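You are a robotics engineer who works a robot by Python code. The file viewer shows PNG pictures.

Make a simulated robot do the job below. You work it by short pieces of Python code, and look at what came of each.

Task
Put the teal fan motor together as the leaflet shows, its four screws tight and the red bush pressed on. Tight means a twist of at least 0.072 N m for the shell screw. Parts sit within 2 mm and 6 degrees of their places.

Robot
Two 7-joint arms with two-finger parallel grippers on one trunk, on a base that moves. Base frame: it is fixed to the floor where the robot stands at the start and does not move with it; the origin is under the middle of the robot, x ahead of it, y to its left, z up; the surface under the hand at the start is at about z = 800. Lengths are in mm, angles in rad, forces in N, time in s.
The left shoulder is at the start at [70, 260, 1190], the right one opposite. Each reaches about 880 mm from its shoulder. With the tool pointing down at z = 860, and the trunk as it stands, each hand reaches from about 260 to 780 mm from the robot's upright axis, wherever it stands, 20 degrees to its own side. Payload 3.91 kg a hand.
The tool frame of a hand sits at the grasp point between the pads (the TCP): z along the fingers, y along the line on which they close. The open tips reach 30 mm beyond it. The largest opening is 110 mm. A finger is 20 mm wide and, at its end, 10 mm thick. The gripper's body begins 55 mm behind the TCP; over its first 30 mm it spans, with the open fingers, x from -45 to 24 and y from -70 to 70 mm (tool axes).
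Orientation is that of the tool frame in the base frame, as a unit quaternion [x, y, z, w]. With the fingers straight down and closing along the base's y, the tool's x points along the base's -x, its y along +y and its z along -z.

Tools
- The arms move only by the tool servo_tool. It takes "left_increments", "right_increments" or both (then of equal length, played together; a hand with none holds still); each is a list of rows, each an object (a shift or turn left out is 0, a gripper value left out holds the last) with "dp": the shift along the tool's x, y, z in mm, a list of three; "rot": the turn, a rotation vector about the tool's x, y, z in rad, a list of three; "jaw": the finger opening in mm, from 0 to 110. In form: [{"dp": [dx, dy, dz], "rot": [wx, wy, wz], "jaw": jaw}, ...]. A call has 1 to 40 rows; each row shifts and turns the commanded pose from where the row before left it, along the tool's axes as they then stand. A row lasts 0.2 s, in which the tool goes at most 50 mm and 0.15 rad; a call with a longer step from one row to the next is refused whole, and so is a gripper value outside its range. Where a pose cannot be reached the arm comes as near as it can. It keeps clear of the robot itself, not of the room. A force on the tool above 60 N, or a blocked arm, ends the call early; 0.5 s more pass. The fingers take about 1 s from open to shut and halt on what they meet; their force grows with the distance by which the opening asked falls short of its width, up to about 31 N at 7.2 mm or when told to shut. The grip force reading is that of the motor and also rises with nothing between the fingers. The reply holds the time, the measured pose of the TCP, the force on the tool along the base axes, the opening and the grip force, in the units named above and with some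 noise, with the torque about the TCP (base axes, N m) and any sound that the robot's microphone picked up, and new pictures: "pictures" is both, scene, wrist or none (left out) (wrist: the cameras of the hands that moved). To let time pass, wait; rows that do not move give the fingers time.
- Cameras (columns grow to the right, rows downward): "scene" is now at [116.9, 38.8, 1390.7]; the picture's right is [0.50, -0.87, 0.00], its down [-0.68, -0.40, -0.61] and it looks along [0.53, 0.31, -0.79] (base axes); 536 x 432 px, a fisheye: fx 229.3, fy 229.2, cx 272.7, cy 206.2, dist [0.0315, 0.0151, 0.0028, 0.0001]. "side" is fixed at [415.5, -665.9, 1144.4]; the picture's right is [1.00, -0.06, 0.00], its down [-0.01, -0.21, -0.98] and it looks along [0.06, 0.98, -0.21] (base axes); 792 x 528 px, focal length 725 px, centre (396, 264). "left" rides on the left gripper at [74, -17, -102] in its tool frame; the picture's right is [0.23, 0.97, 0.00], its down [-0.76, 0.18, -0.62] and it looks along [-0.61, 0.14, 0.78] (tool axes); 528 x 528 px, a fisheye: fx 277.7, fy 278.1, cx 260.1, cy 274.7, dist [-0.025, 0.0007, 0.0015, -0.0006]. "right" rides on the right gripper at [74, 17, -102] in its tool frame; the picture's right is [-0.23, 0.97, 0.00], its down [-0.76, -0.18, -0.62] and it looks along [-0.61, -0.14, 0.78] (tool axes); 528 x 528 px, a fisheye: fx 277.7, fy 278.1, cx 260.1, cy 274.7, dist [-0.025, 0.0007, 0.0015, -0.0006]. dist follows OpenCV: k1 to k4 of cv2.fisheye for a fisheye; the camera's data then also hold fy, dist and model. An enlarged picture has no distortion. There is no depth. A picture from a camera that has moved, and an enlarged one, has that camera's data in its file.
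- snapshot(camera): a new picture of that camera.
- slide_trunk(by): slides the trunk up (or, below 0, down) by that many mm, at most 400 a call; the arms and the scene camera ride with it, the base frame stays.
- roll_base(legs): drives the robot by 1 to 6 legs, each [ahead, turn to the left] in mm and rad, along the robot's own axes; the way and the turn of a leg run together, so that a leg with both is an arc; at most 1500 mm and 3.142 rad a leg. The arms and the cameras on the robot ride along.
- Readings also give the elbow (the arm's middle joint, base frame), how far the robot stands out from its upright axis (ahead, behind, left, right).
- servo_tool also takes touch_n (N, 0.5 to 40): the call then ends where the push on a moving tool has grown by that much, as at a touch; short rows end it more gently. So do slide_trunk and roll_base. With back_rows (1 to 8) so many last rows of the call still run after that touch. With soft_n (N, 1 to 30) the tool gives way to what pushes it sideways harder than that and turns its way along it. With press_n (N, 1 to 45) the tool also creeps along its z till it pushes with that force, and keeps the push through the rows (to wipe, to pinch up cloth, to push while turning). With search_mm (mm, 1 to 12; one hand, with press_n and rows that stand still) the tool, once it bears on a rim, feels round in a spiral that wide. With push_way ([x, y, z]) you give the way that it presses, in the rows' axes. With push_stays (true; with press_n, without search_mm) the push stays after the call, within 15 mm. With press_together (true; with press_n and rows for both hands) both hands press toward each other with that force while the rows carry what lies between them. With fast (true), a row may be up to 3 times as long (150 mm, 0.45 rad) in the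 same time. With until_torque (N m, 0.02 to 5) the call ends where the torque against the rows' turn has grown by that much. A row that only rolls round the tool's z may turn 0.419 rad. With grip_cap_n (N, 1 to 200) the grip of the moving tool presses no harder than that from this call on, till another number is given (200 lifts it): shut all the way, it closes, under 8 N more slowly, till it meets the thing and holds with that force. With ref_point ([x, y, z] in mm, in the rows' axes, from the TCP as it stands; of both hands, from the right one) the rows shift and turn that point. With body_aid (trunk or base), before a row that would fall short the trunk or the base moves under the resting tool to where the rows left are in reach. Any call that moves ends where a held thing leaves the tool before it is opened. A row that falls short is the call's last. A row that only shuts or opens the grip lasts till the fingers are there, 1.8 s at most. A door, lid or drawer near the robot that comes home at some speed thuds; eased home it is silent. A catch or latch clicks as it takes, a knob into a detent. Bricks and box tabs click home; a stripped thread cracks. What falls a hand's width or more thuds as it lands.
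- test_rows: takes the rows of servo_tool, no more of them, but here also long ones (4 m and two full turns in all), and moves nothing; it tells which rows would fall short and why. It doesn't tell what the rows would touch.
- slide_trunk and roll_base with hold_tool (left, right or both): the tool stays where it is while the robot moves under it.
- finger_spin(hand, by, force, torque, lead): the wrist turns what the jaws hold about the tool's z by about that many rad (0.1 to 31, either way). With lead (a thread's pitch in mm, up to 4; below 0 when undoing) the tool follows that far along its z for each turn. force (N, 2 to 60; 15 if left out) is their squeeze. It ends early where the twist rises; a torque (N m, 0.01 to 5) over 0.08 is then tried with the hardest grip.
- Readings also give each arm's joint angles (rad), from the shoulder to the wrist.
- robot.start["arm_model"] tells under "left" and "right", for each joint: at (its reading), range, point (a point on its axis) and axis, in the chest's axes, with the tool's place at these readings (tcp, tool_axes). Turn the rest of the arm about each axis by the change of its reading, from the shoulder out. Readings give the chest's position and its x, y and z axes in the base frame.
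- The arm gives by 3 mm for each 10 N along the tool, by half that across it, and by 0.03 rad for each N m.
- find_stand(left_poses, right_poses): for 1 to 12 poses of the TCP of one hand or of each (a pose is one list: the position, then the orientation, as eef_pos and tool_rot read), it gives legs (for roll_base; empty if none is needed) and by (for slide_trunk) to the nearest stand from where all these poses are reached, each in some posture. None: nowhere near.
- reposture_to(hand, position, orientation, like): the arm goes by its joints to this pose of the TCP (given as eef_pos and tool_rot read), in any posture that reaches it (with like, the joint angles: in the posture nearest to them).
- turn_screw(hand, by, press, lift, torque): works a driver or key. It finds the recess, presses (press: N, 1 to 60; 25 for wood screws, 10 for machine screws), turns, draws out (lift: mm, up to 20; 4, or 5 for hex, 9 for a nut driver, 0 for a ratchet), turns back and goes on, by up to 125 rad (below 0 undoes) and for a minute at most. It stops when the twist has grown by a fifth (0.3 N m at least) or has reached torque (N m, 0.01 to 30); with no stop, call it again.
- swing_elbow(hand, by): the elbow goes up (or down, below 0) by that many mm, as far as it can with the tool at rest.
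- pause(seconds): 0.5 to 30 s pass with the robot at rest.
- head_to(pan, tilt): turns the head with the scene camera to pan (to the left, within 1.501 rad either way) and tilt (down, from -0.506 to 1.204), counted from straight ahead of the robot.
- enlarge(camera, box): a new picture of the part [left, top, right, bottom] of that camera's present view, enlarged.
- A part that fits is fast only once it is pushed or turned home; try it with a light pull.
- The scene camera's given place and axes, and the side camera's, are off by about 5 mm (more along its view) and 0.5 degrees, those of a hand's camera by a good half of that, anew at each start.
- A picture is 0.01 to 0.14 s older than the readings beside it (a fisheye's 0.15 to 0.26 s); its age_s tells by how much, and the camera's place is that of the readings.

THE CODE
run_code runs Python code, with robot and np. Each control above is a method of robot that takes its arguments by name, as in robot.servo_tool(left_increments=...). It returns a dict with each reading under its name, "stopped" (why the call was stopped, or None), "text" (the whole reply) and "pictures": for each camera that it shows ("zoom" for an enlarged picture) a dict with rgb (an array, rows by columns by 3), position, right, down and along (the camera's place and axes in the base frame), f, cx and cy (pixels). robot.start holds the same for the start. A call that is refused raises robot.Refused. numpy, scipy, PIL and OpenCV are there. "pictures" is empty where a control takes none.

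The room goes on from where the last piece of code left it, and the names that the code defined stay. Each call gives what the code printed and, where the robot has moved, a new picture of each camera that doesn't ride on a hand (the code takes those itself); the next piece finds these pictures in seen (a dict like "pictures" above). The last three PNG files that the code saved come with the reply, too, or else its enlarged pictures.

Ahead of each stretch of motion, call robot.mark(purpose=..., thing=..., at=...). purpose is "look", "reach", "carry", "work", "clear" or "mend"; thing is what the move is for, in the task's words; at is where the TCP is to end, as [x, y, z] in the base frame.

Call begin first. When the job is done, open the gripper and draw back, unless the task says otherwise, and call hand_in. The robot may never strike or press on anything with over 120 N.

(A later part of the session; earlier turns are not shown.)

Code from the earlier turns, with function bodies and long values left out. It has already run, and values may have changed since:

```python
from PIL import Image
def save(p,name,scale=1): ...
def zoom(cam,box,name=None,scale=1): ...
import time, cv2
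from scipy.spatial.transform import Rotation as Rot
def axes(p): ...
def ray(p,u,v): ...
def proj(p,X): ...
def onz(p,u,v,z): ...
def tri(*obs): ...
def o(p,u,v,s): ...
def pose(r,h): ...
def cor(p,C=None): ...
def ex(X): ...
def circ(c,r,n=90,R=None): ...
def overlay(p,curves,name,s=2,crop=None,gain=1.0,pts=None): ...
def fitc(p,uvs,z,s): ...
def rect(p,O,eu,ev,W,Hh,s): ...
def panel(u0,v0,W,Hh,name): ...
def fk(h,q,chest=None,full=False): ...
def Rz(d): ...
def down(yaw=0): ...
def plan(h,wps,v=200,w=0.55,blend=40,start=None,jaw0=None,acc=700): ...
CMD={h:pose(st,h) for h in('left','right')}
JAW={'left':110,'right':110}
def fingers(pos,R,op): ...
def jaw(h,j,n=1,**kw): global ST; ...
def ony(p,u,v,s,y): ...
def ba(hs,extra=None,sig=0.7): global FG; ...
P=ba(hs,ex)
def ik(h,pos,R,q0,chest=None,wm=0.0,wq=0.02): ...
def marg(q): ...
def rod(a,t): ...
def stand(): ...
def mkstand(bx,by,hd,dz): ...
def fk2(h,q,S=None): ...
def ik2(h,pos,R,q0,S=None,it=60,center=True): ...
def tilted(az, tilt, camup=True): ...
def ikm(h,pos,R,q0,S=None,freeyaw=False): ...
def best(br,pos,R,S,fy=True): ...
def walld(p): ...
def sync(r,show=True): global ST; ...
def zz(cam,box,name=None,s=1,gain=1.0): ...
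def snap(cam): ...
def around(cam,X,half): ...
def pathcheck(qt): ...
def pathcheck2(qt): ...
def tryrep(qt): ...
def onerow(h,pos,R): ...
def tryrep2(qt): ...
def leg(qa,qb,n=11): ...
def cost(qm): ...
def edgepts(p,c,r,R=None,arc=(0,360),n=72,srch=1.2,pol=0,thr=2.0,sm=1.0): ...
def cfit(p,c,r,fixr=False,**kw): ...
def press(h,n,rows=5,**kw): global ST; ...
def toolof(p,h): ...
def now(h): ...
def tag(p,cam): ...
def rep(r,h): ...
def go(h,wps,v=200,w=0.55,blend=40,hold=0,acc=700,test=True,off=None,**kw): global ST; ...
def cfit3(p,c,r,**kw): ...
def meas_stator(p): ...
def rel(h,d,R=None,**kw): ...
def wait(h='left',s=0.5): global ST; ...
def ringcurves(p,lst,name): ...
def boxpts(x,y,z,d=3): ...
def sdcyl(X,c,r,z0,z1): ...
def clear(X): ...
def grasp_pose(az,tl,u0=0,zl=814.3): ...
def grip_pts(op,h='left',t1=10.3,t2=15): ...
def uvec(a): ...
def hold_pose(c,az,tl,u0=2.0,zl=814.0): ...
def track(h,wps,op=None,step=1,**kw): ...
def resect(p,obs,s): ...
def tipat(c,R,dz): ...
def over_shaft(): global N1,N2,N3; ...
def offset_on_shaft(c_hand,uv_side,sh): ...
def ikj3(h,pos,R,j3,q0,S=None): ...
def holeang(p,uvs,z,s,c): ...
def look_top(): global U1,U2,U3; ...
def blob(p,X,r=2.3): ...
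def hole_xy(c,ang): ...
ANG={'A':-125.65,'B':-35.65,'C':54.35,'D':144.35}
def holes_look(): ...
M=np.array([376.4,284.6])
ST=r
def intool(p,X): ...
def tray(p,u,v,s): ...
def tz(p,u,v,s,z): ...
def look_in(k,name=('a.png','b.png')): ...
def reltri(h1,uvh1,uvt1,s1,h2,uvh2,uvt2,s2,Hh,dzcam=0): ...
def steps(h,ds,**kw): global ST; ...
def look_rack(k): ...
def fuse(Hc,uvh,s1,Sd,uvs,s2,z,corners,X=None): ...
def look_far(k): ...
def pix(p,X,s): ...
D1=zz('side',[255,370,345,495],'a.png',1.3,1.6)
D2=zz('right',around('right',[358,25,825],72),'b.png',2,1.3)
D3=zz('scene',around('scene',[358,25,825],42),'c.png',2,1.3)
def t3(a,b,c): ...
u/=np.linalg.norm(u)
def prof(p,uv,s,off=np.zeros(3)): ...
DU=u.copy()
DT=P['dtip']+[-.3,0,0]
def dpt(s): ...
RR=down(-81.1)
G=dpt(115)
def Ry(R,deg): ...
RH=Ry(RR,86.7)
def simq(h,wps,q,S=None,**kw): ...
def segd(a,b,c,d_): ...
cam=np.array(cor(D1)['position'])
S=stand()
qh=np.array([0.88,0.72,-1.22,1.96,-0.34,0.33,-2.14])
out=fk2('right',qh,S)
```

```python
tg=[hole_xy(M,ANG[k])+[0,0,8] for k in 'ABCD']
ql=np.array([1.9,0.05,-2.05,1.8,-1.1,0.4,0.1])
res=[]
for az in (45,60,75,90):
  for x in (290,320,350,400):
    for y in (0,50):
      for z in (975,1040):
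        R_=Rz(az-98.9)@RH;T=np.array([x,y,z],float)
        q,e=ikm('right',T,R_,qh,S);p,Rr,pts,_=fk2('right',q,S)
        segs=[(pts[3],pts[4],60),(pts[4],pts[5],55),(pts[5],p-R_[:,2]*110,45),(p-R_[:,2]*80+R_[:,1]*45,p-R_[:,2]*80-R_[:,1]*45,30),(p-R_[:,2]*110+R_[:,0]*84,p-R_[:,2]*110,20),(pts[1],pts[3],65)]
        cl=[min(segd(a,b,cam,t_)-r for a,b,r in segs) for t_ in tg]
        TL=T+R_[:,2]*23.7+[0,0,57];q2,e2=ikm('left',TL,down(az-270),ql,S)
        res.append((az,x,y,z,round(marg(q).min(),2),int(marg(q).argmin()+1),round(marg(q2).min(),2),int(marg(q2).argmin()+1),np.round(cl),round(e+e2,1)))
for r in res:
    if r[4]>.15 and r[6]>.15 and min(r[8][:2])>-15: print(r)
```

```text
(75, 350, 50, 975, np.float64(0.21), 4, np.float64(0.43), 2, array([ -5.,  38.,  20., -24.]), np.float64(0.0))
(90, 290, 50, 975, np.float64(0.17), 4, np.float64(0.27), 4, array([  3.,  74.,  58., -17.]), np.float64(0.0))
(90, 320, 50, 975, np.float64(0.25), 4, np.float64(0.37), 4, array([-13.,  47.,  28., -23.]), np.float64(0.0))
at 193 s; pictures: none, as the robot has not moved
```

```python
def go2(wl,wr,vl=200,vr=200,wl_=.55,wr_=.55,blend=40,hold=0,dl=0,dr=0,**kw):
    global ST
    R_={};E={}
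    for h,wps,v,w,dly in(('left',wl,vl,wl_,dl),('right',wr,vr,wr_,dr)):
        CMD[h]=(now(h)[0],CMD[h][1]);rows,end,j=plan(h,wps,v,w,blend);R_[h]=[{'dp':[0,0,0]}]*dly+rows;E[h]=(end,j)
    n=max(map(len,R_.values()));print({h:len(v) for h,v in R_.items()})
    A={h+'_increments':R_[h]+[{'dp':[0,0,0]}]*(n-len(R_[h])+hold) for h in R_}
    t=robot.test_rows(**A)['text']
    if not t.startswith('every row is in reach'): raise RuntimeError(t)
    r=robot.servo_tool(**A,**kw);ST=r
    for h in R_:
        CMD[h],JAW[h]=E[h];rep(r,h)
        if r['stopped'] or 'out of reach' in r['text']: CMD[h]=now(h)
    return r
robot.mark(purpose='clear',thing='fourth screw',at=[430,360,940])
jaw('left',18,1)
robot.mark(purpose='reach',thing='screwdriver',at=[float(x) for x in G])
p=now('left')[0]
go2([(p+[1,1.5,60],None),([415,310,1040],down(-265),35),([390,240,1090],down(-215),52)],[(G+[-10,0,150],down(-60),60),(G+[0,0,80],RR,48),(G+[0,0,36],None,46)],vl=150,vr=200,wl_=.6,wr_=.65,blend=30,hold=2)
H1=zz('right',around('right',dpt(115),80),'a.png',2,1.3)
H2=zz('side',[240,335,345,425],'b.png',1.3,1.6)
zz('scene',around('scene',[376,285,870],42),'c.png',1.5,1.5);
```

```text
left t 193.9  pos [429.19 359.1  899.64] rd [0.61 0.4  2.06] err [-0.61  1.46 -0.19] rerr [-0.01 -0.31  0.18] F [-0.3, -0.1, -0.6] M [0.01, -0.02, 0.01] op 17.8 0.1
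   q [1.923, 0.592, -2.283, 1.805, -1.009, 0.168, -2.74] elbow [271.9, 495.1, 1284.4] chest [-49.2, -6.9, 1190.2]
{'left': 17, 'right': 15}
left t 197.8  pos [ 388.8   238.91 1095.5 ] rd [-0.4   0.49 -0.7 ] err [-1.2  -1.09  5.5 ] rerr [ 0.08 -0.03 -0.  ] F [0.6, 0.4, 0.0] M [0.02, 0.01, 0.01] op 51.7 0.1
   q [2.244, 0.449, -1.958, 1.998, -1.25, 0.513, -0.806] elbow [247.1, 437.4, 1404.7] chest [-49.2, -7.0, 1189.9]
right t 197.8  pos [354.53  38.58 883.79] rd [ 1.27 -1.08 -0.49] err [-0.1   0.04  0.29] rerr [ 0.06 -0.1  -0.07] F [0.3, 0.1, 0.4] M [0.01, -0.01, 0.0] op 45.7 0.0
   q [1.751, -0.023, -1.958, 1.923, -1.143, 0.038, -1.239] elbow [422.3, -166.4, 1247.9] chest [-49.2, -7.0, 1189.9]
at 198 s; pictures: scene, side, a.png, b.png, c.png
```

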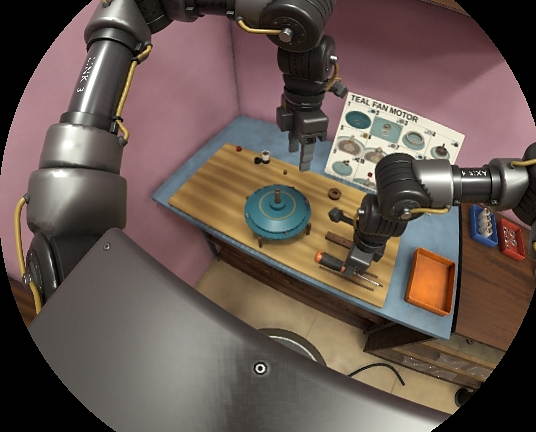

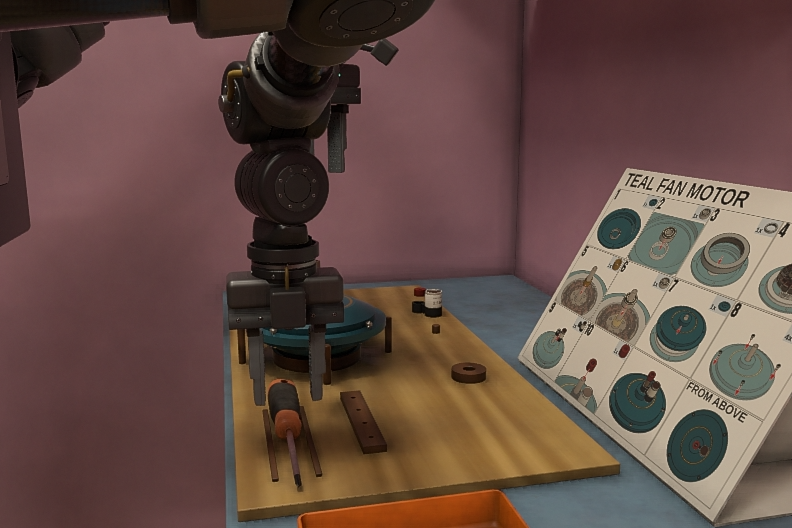

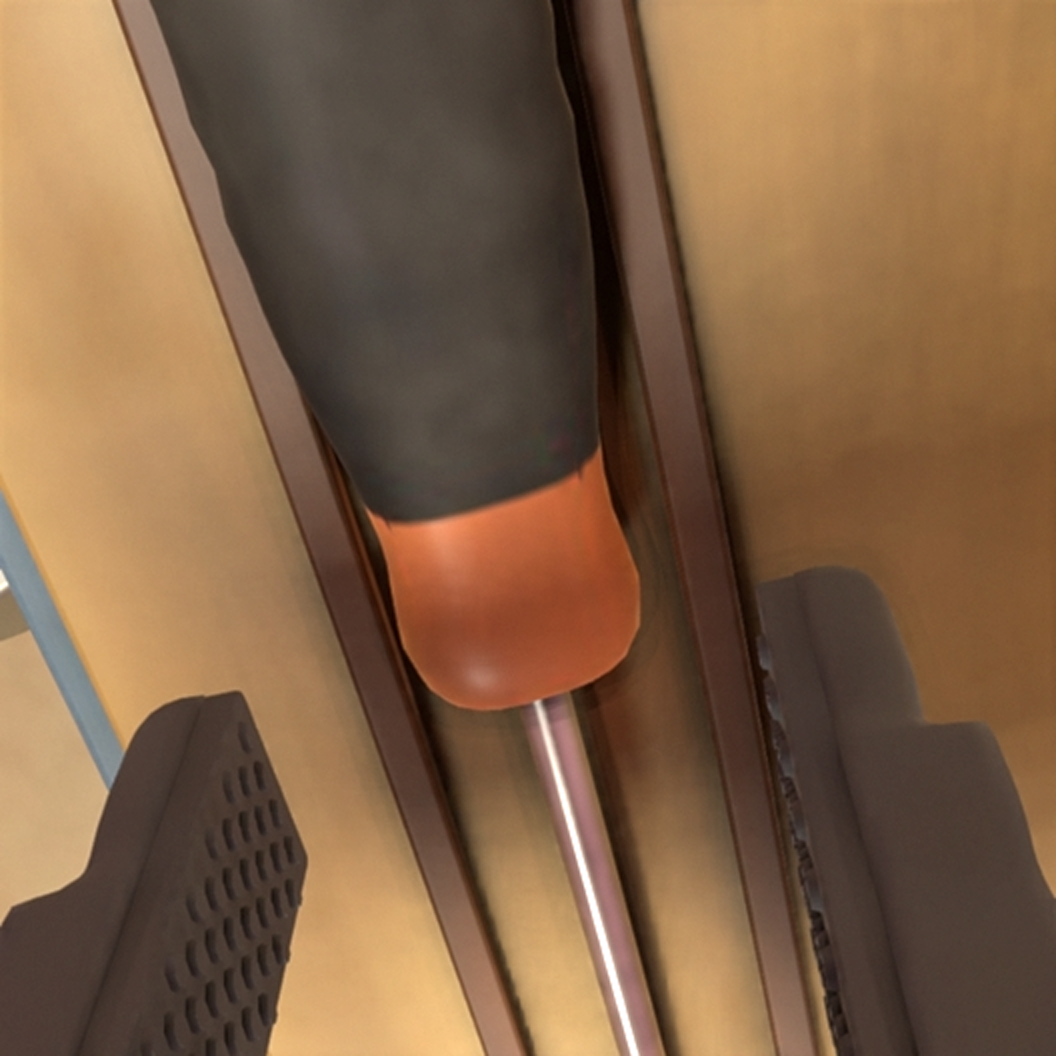

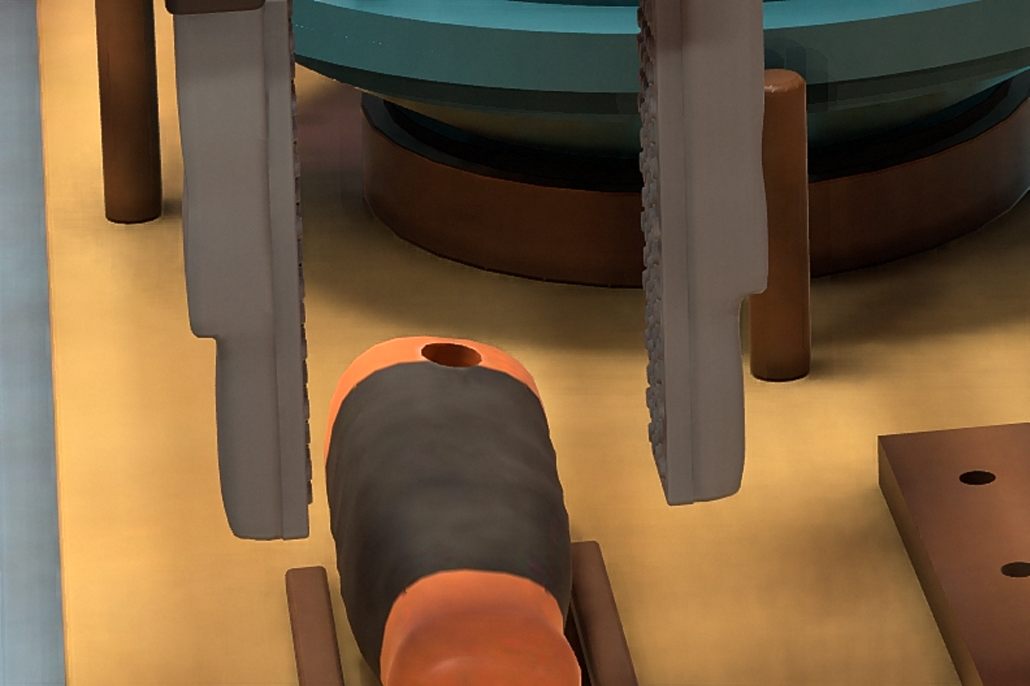

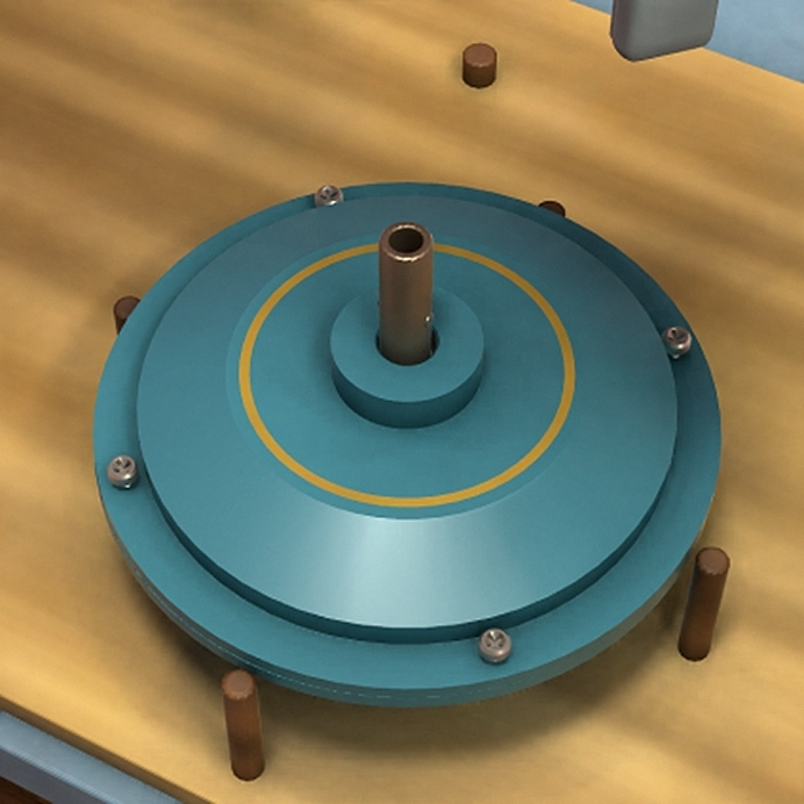

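```python
p,R=H1['tool']
for cc,uv in [((-10.3,-23.5,28.2),(308,537)),((-10.3,23.5,28.2),(667,504))]:
    W=p+R@np.array(cc);print(W,ony(H2,*uv,1.3,W[1]))
for uv in [(370,511),(600,447),(400,625),(640,585),(546,697),(640,1050),(222,210),(580,170)]: print(uv,prof(H1,uv,2))
print(tz(H1,241,692,2,28.2),tz(H1,757,586,2,28.2))
```

```text
[332.94  24.83 855.53] [333.75  24.83 852.51]
[379.38  32.05 855.62] [380.68  32.05 852.72]
(370, 511) (np.float64(128.8), np.float64(15.2))
(600, 447) (np.float64(128.4), np.float64(-9.4))
(400, 625) (np.float64(115.4), np.float64(16.0))
(640, 585) (np.float64(112.0), np.float64(-10.5))
(546, 697) (np.float64(101.0), np.float64(2.7))
(640, 1050) (np.float64(42.1), np.float64(3.0))
(222, 210) (np.float64(160.1), np.float64(19.4))
(580, 170) (np.float64(154.7), np.float64(-13.1))
[ 10.06 -25.14  28.2 ] [10.11 22.48 28.2 ]
at 198 s; pictures: none, as the robot has not moved
```

```python
rel('right',RR@[0,-1.2,33.3],v=120,touch_n=None) if False else rel('right',RR@[0,-1.2,33.3],v=120)
jaw('right',0,2)
H1=zz('right',around('right',dpt(115),90),'a.png',1.6,1.3)
H2=zz('side',[240,370,345,495],'b.png',1.3,1.6)
GR=now('right');print(GR)
```

```text
right t 198.9  pos [353.75  36.83 851.21] rd [-0.45 -0.83 -0.11] err [ 0.41 -1.57  0.72] rerr [ 0.2  -0.14 -0.19] F [-0.1, 0.3, 0.4] M [-0.01, 0.02, 0.02] op 45.7 0.0
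   q [1.684, -0.031, -2.0, 1.892, -1.124, -0.024, -1.264] elbow [422.5, -160.8, 1216.7] chest [-49.3, -7.2, 1189.9]
right t 199.9  pos [353.8   37.28 850.95] rd [-0.5  -0.88 -0.15] err [ 0.46 -1.12  0.46] rerr [ 0.17 -0.16 -0.18] F [0.2, 0.2, 1.8] M [-0.01, -0.02, 0.01] op 26.0 31.1
   q [1.684, -0.033, -2.002, 1.892, -1.124, -0.024, -1.264] elbow [422.4, -162.8, 1220.0] chest [-49.2, -7.1, 1189.9]
(array([353.8 ,  37.28, 850.95]), array([[-0.15,  0.99,  0.  ],
       [ 0.99,  0.15,  0.  ],
       [ 0.  ,  0.  , -1.  ]]))
at 200 s; pictures: scene, side, a.png, b.png
```

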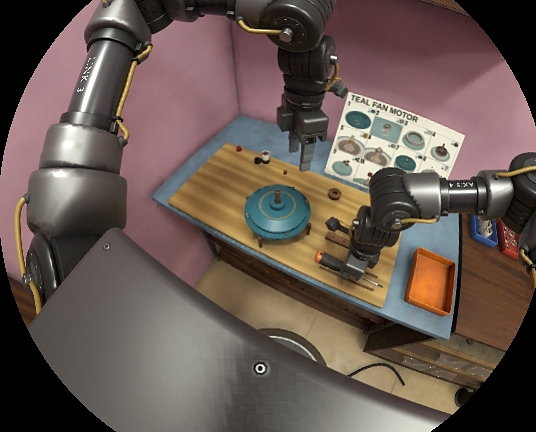

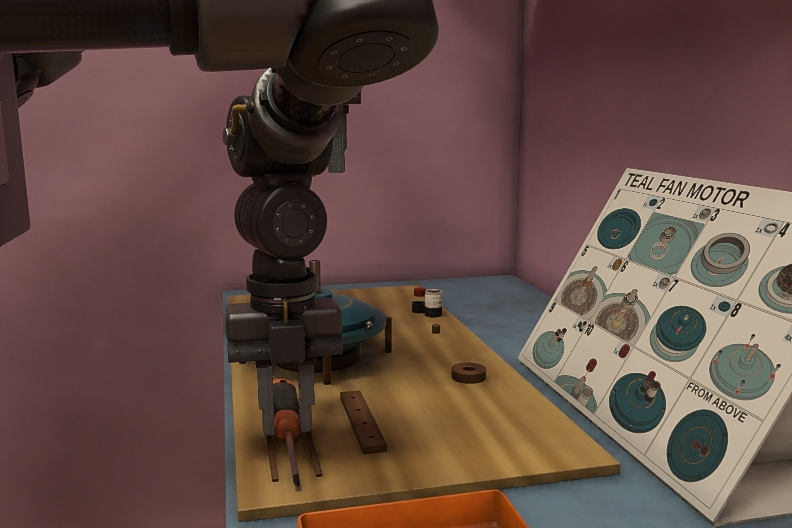

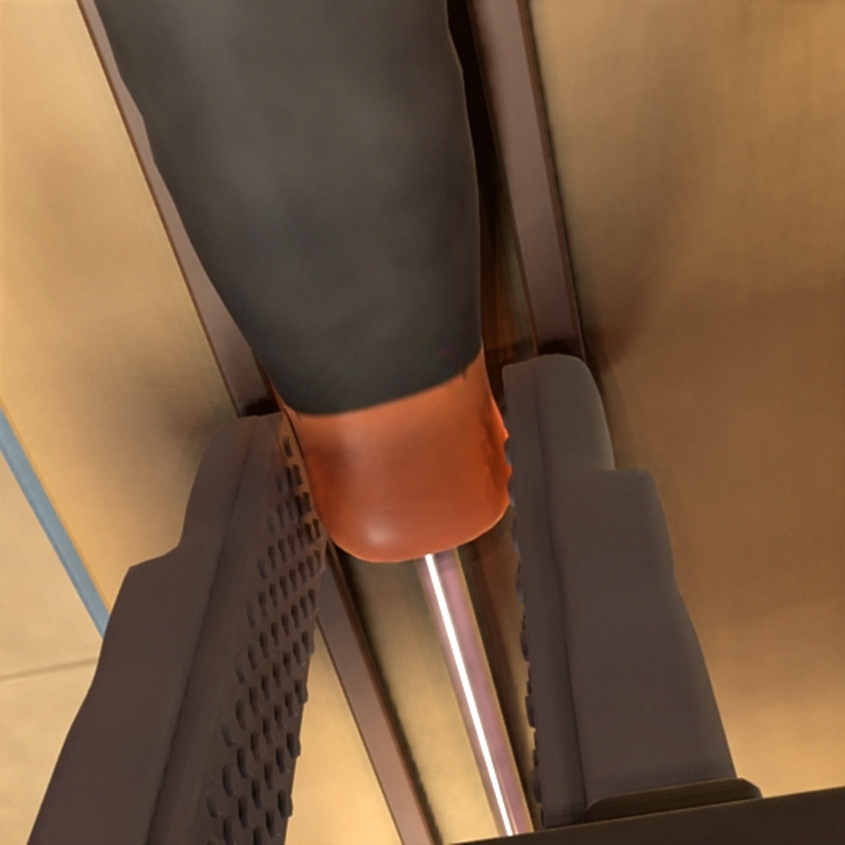

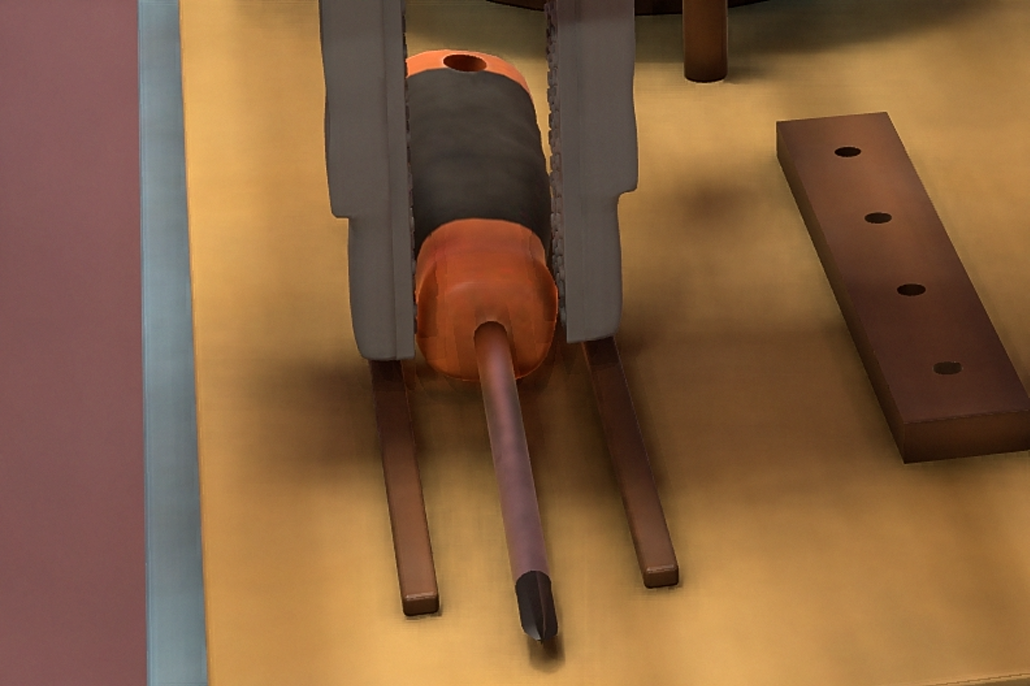

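```python
HO=np.array([325,50,975.]);RH2=Rz(80-98.9)@RH
robot.mark(purpose='carry',thing='screwdriver',at=[325,50,975])
rel('right',[0,0,52],v=130,hold=1)
H1=zz('right',around('right',dpt(115)+[0,0,52],90),'a.png',1.2,1.3)
H2=zz('side',[240,320,345,445],'b.png',1.3,1.6)
```

```text
right t 200.9  pos [352.86  36.8  903.58] rd [-0.36  0.1  -0.68] err [-0.94 -0.48  0.64] rerr [ 0.06 -0.18 -0.24] F [0.1, -0.3, -1.9] M [0.01, 0.01, 0.0] op 26.0 31.2
   q [1.794, -0.017, -1.939, 1.953, -1.145, 0.073, -1.215] elbow [417.7, -169.9, 1265.6] chest [-48.8, -6.3, 1191.2]
at 201 s; pictures: scene, side, a.png, b.png
```

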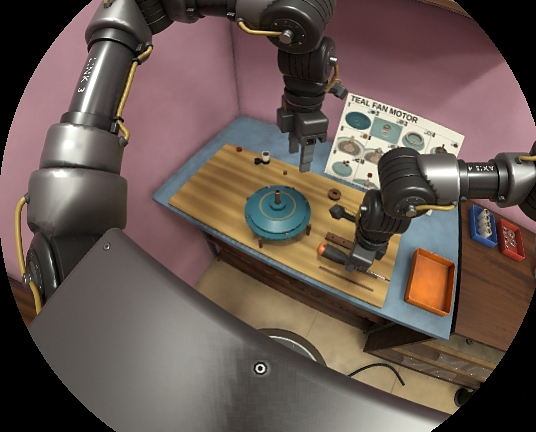

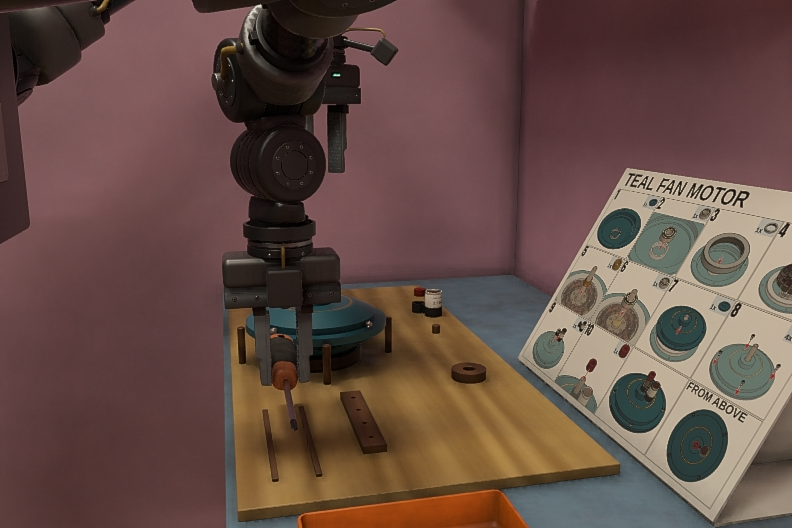

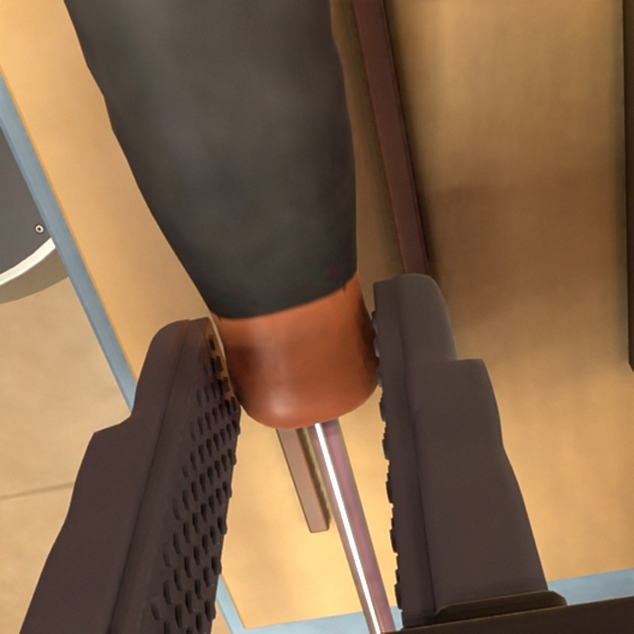

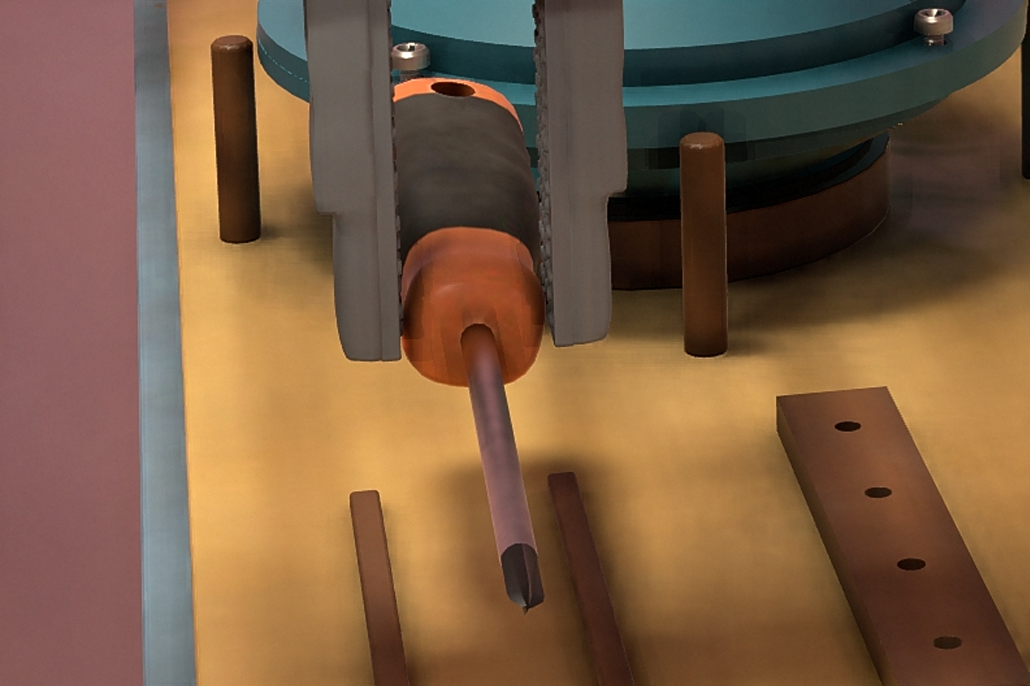

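```python
print(ony(H2,525,611,1.3,-75.3),ony(H2,480,338,1.3,26))
go('right',[(HO,RH2)],v=160,w=.55,hold=2)
E1=zz('side',[180,130,400,430],'a.png',1.3,1.6)
E2=zz('scene',around('scene',HO+[5,23,0],70),'b.png',2,1.4)
E3=snap('right');Image.fromarray(cv2.resize(E3['rgb'],None,fx=2,fy=2,interpolation=cv2.INTER_CUBIC)).save('c.png')
```

```text
[369.83 -75.3  869.84] [355.22  26.   876.95]
right t 204.6  pos [325.12  51.3  972.95] rd [ 1.48 -0.5  -0.25] err [ 0.12  1.3  -2.05] rerr [-0.31 -0.17 -0.38] F [0.1, -0.5, -0.7] M [-0.04, 0.0, 0.02] op 26.0 30.5
   q [0.838, 0.712, -1.559, 2.328, 0.159, -0.321, -2.32] elbow [311.5, -446.7, 985.0] chest [-48.4, -6.9, 1191.2]
at 205 s; pictures: scene, side, a.png, b.png, c.png
```

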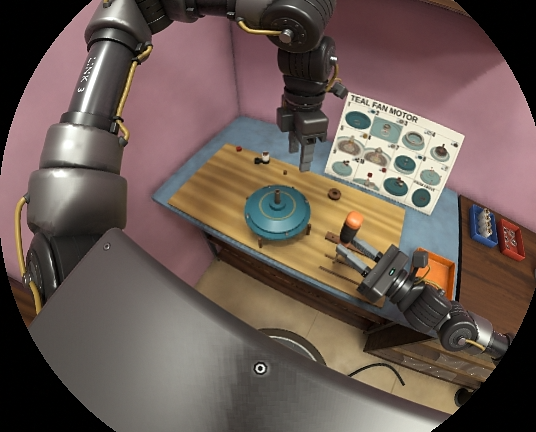

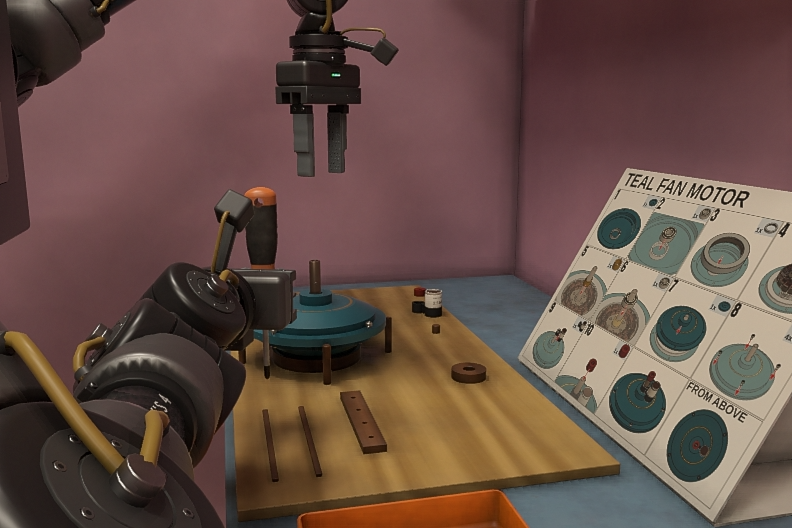

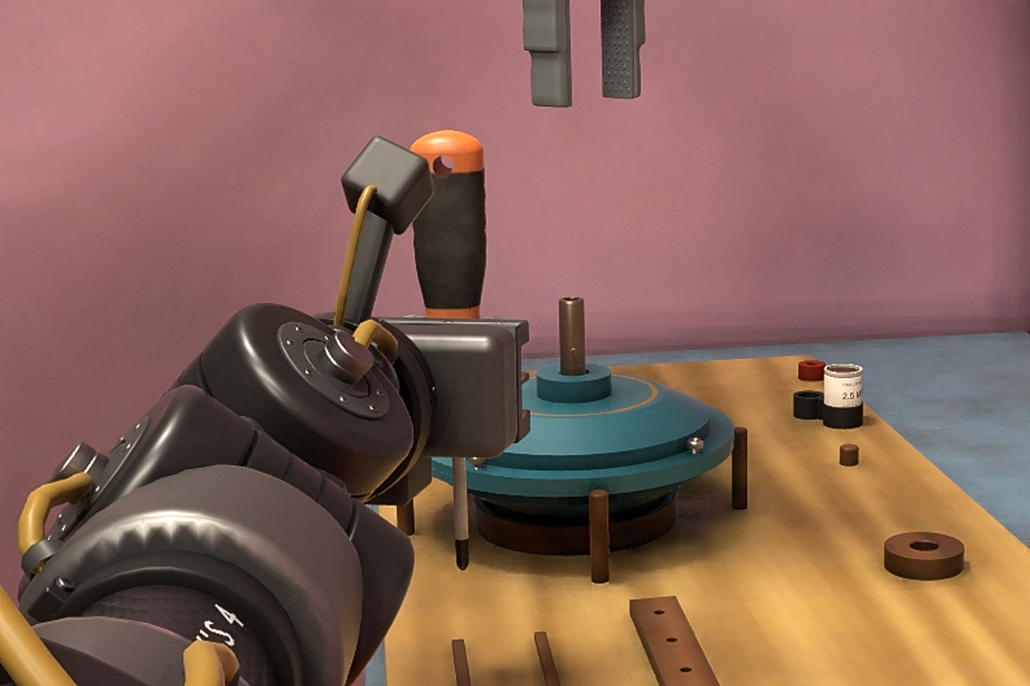

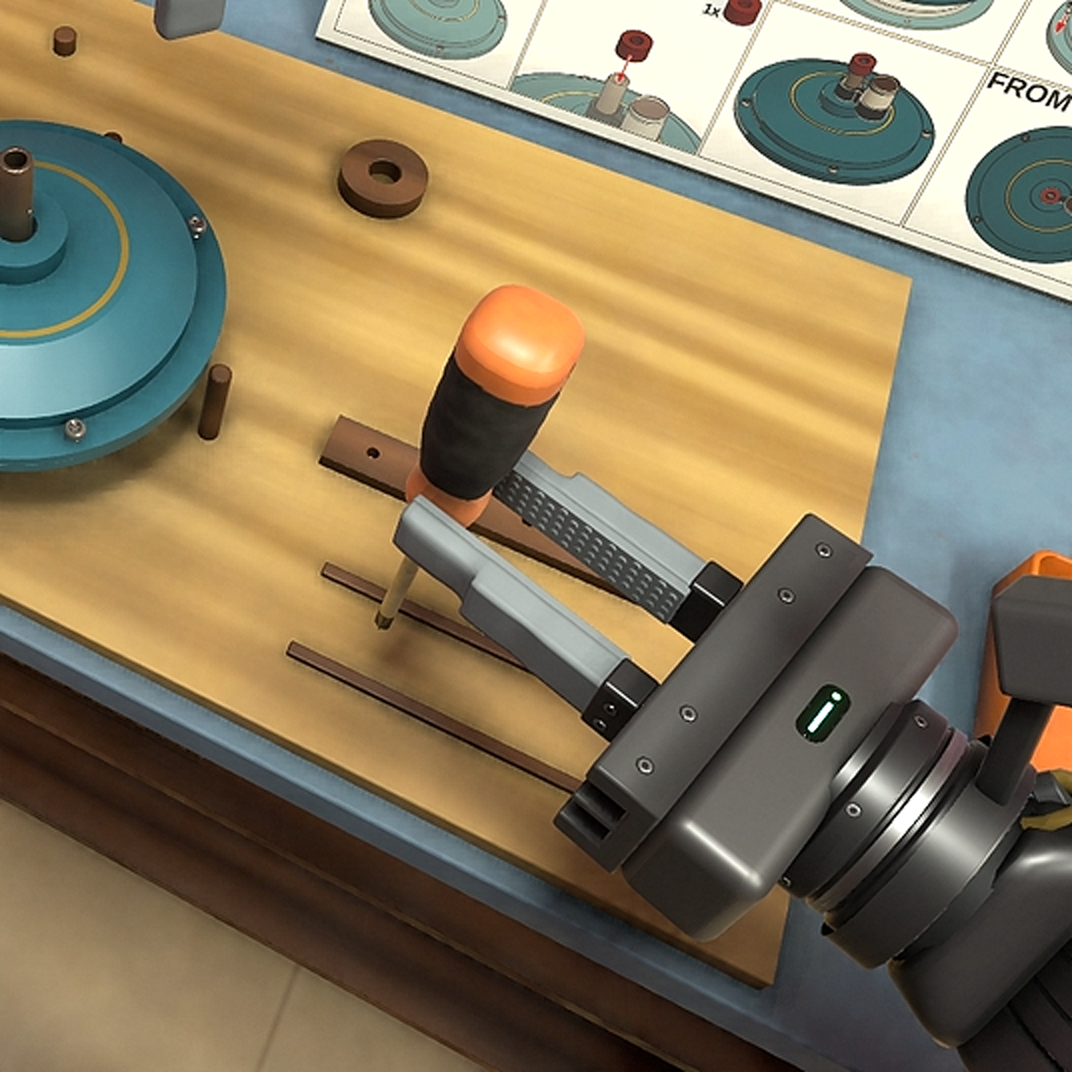

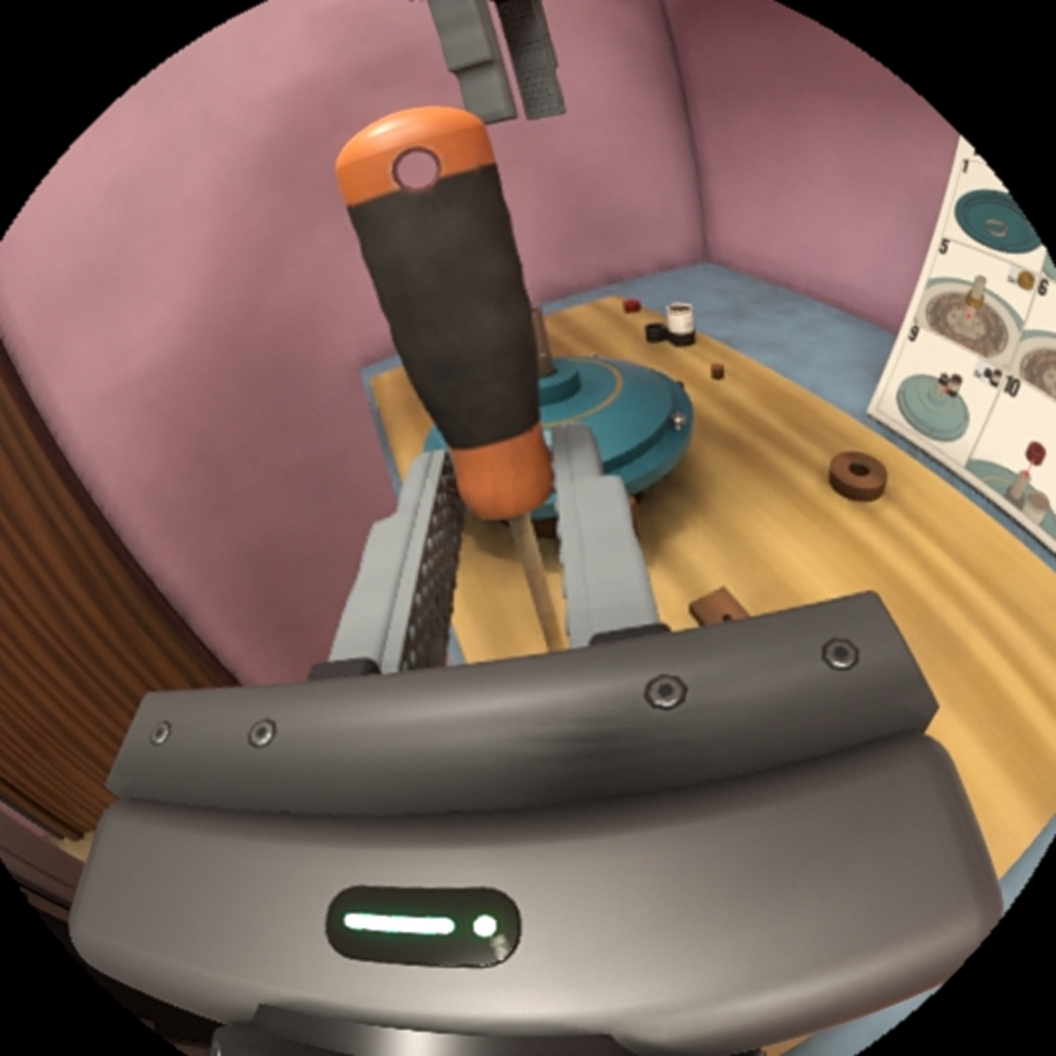

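```python
E4=zz('left',around('left',HO+[5,23,-5],110),'a.png',2,1.4)
tip,e=tri(o(cor(E1),463,570,1.3),o(cor(E2),382,629,2));print(tip,e)
hh,e=tri(o(cor(E1),444,164,1.3),o(cor(E3),417,168,2));print(hh,e)
print(ray(*o(cor(E3),417,168,2)))
for uv in [(415,230),(487,230),(424,300),(480,300),(447,131)]: print(ony(E1,*uv,1.3,tip[1]))
zt=tip[2]+200
print([onz(*o(cor(E2),*uv,2),zt-3) for uv in [(460,335),(500,287),(545,292),(585,325),(560,375),(520,378),(470,352)]])
```

```text
[330.96  73.88 861.8 ] [0.07 0.07]
[ 328.92   77.26 1052.89] [0.69 0.69]
(array([ 326.79,  -46.62, 1053.25]), array([0.01, 1.  , 0.  ]))
[ 315.78   73.88 1023.28]
[ 347.71   73.88 1022.89]
[318.41  73.88 991.24]
[343.46  73.88 990.85]
[ 331.68   73.88 1067.46]
[array([ 321.09,   90.47, 1058.8 ]), array([ 342.82,   89.04, 1058.8 ]), array([ 348.9 ,   78.28, 1058.8 ]), array([ 345.13,   64.71, 1058.8 ]), array([ 325.64,   63.22, 1058.8 ]), array([ 318.2 ,   71.31, 1058.8 ]), array([ 317.66,   85.75, 1058.8 ])]
at 205 s; pictures: a.png
```

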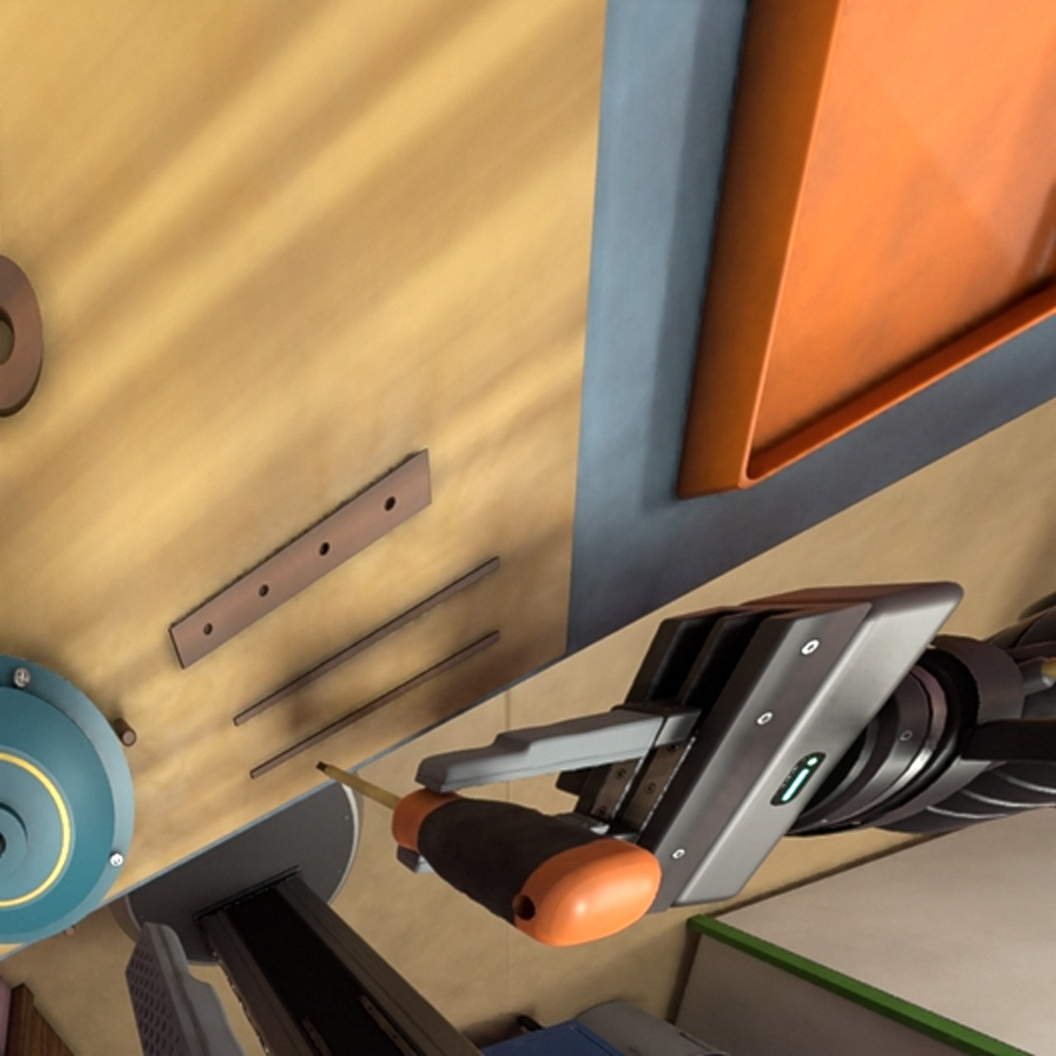

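```python
def prof2(p,uv,s,X0,u=np.array([0,0,1.])):
    a,dd=ray(*o(cor(p),*uv,s));n=np.cross(u,dd);n/=np.linalg.norm(n)
    sol=np.linalg.lstsq(np.c_[u,-dd,n],a-X0,rcond=None)[0];return (round(float(sol[0]),1),round(float(-sol[2]),1),np.round(-n[:2],2))
E2=zz('scene',around('scene',[331,74,1020],30),'a.png',1.8,1.6)
E4=zz('left',around('left',[331,74,1015],45),'b.png',1.8,1.8)
```

```text
at 205 s; pictures: a.png, b.png
```

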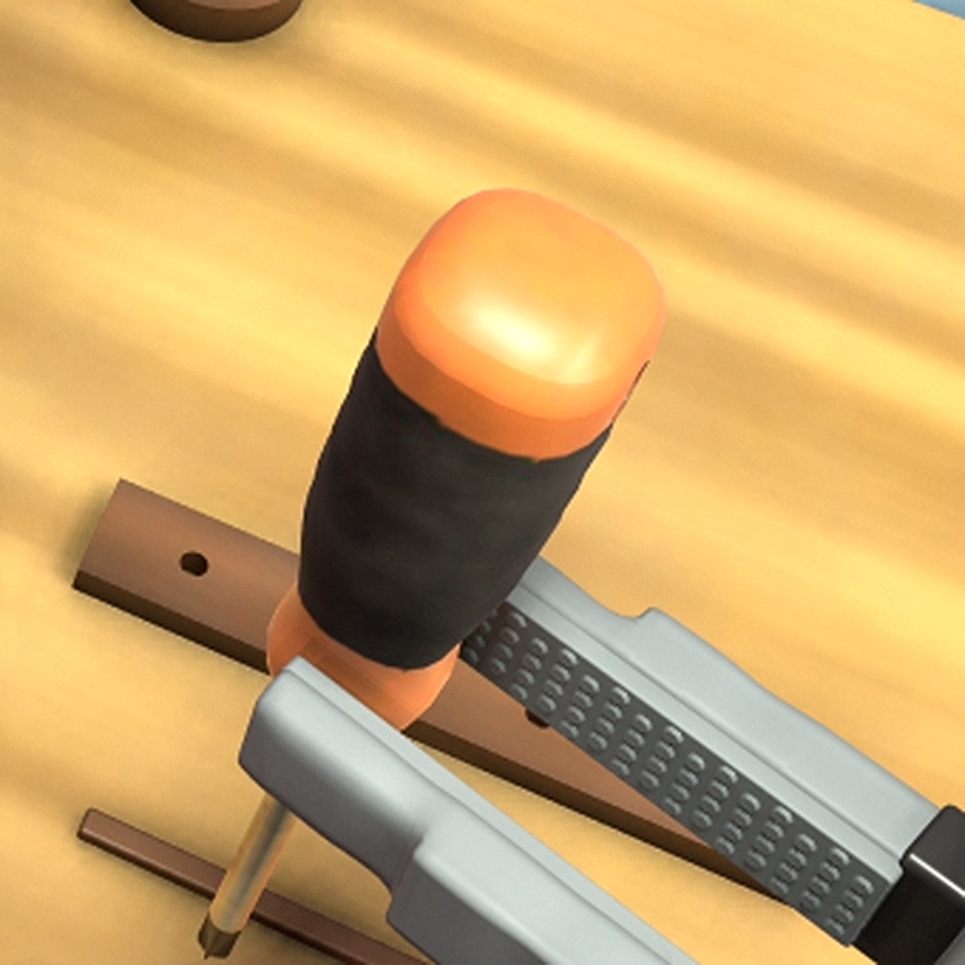

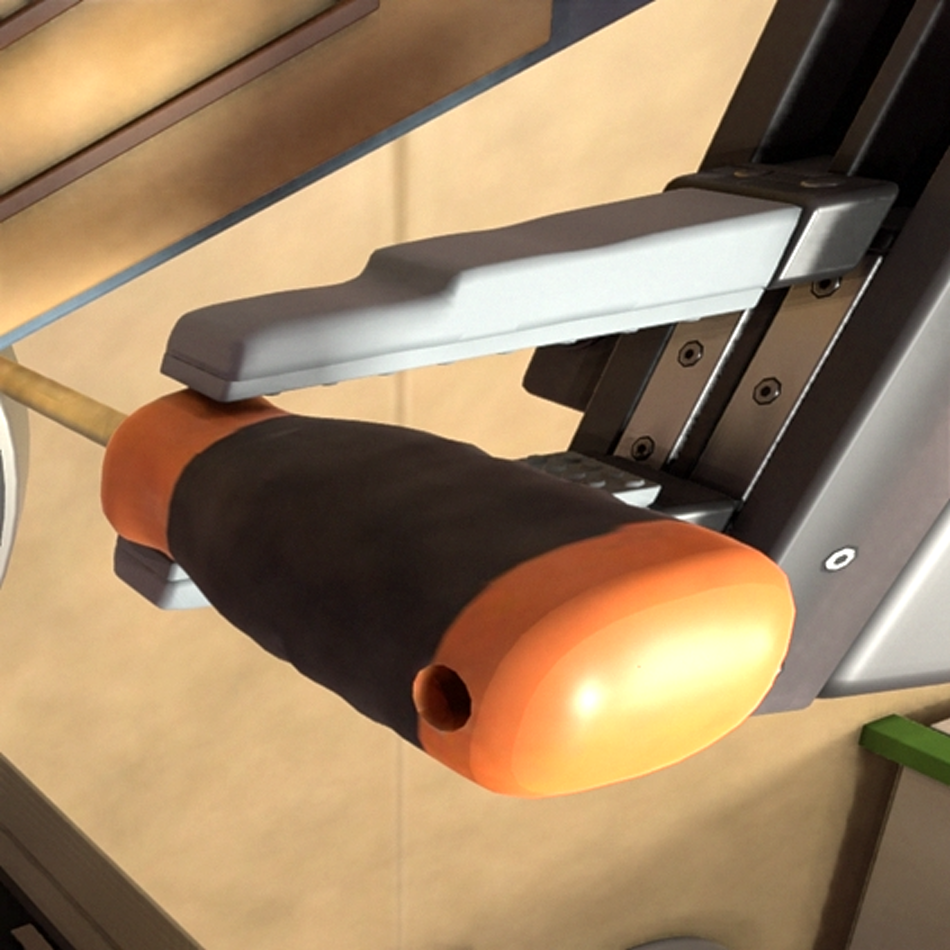

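```python
for uv in [(378,325),(612,425),(335,420),(560,520),(305,515),(520,585),(267,640),(440,695),(267,795),(290,826),(207,957)]: print(uv,prof2(E2,uv,1.8,tip))
print()
for uv in [(665,518),(421,748),(480,452),(290,662),(390,426),(230,620),(128,414),(105,445)]: print(uv,prof2(E4,uv,1.8,tip))
for uv in [(378,325),(480,192),(530,192),(620,238),(662,290),(650,360),(540,461),(440,422)]: print(onz(*o(cor(E2),*uv,1.8),1053))
```

```text
(378, 325) (181.9, -17.6, array([ 0.14, -0.99]))
(612, 425) (183.6, 12.7, array([ 0.03, -1.  ]))
(335, 420) (159.0, -17.7, array([ 0.14, -0.99]))
(560, 520) (160.5, 13.0, array([ 0.03, -1.  ]))
(305, 515) (135.1, -16.2, array([ 0.14, -0.99]))
(520, 585) (143.0, 12.7, array([ 0.03, -1.  ]))
(267, 640) (100.5, -13.8, array([ 0.13, -0.99]))
(440, 695) (108.7, 10.8, array([ 0.04, -1.  ]))
(267, 795) (58.2, -4.0, array([ 0.09, -1.  ]))
(290, 826) (52.9, 1.2, array([ 0.07, -1.  ]))
(207, 957) (-1.8, -0.8, array([ 0.08, -1.  ]))

(665, 518) (185.5, -16.5, array([-0.79,  0.61]))
(421, 748) (186.9, 17.3, array([-0.67,  0.74]))
(480, 452) (157.6, -16.4, array([-0.79,  0.61]))
(290, 662) (160.1, 16.9, array([-0.67,  0.74]))
(390, 426) (141.6, -15.6, array([-0.79,  0.61]))
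(230, 620) (145.1, 16.4, array([-0.67,  0.74]))
(128, 414) (88.7, -3.3, array([-0.75,  0.66]))
(105, 445) (89.1, 2.8, array([-0.73,  0.69]))
[ 321.42   90.33 1053.  ]
[ 348.07   89.4  1053.  ]
[ 351.98   84.32 1053.  ]
[ 352.22   72.11 1053.  ]
[ 347.93   64.55 1053.  ]
[ 337.17   61.35 1053.  ]
[ 315.39   65.76 1053.  ]
[ 313.1    77.82 1053.  ]
at 205 s; pictures: none, as the robot has not moved
```

```python
def lean(R,ax):
    ax=np.array(ax,float)/np.linalg.norm(ax);z=-R[:,2];v=np.cross(z,ax)
    return Rot.from_rotvec(v).as_matrix()@R
AXD=np.array([.0035,.0096,1]);RL=lean(down(-181),AXD);TL=np.array([331.6,76,1032.])
robot.mark(purpose='reach',thing='screwdriver',at=[float(x) for x in TL])
go('left',[(TL+[12,35,88],down(-186)),(TL+AXD*80,RL),(TL+AXD*15,None)],v=170,blend=20,hold=2)
F1=zz('side',[215,150,320,260],'a.png',1.3,1.8)
F2=zz('right',[130,20,330,270],'b.png',1.8,1.4)
F3=zz('left',[160,150,360,350],'c.png',1.8,1.4)
```

```text
left t 207.1  pos [ 331.55   74.51 1044.63] rd [-0.85 -0.61 -0.43] err [-0.1  -1.63 -2.37] rerr [ 0.12 -0.04 -0.23] F [0.0, 0.0, 0.1] M [-0.01, -0.03, -0.02] op 51.7 0.1
   q [2.103, 0.089, -1.766, 2.087, -1.166, 0.387, 0.3] elbow [312.3, 309.2, 1378.3] chest [-48.4, -6.9, 1190.9]
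at 207 s; pictures: scene, side, a.png, b.png, c.png
```

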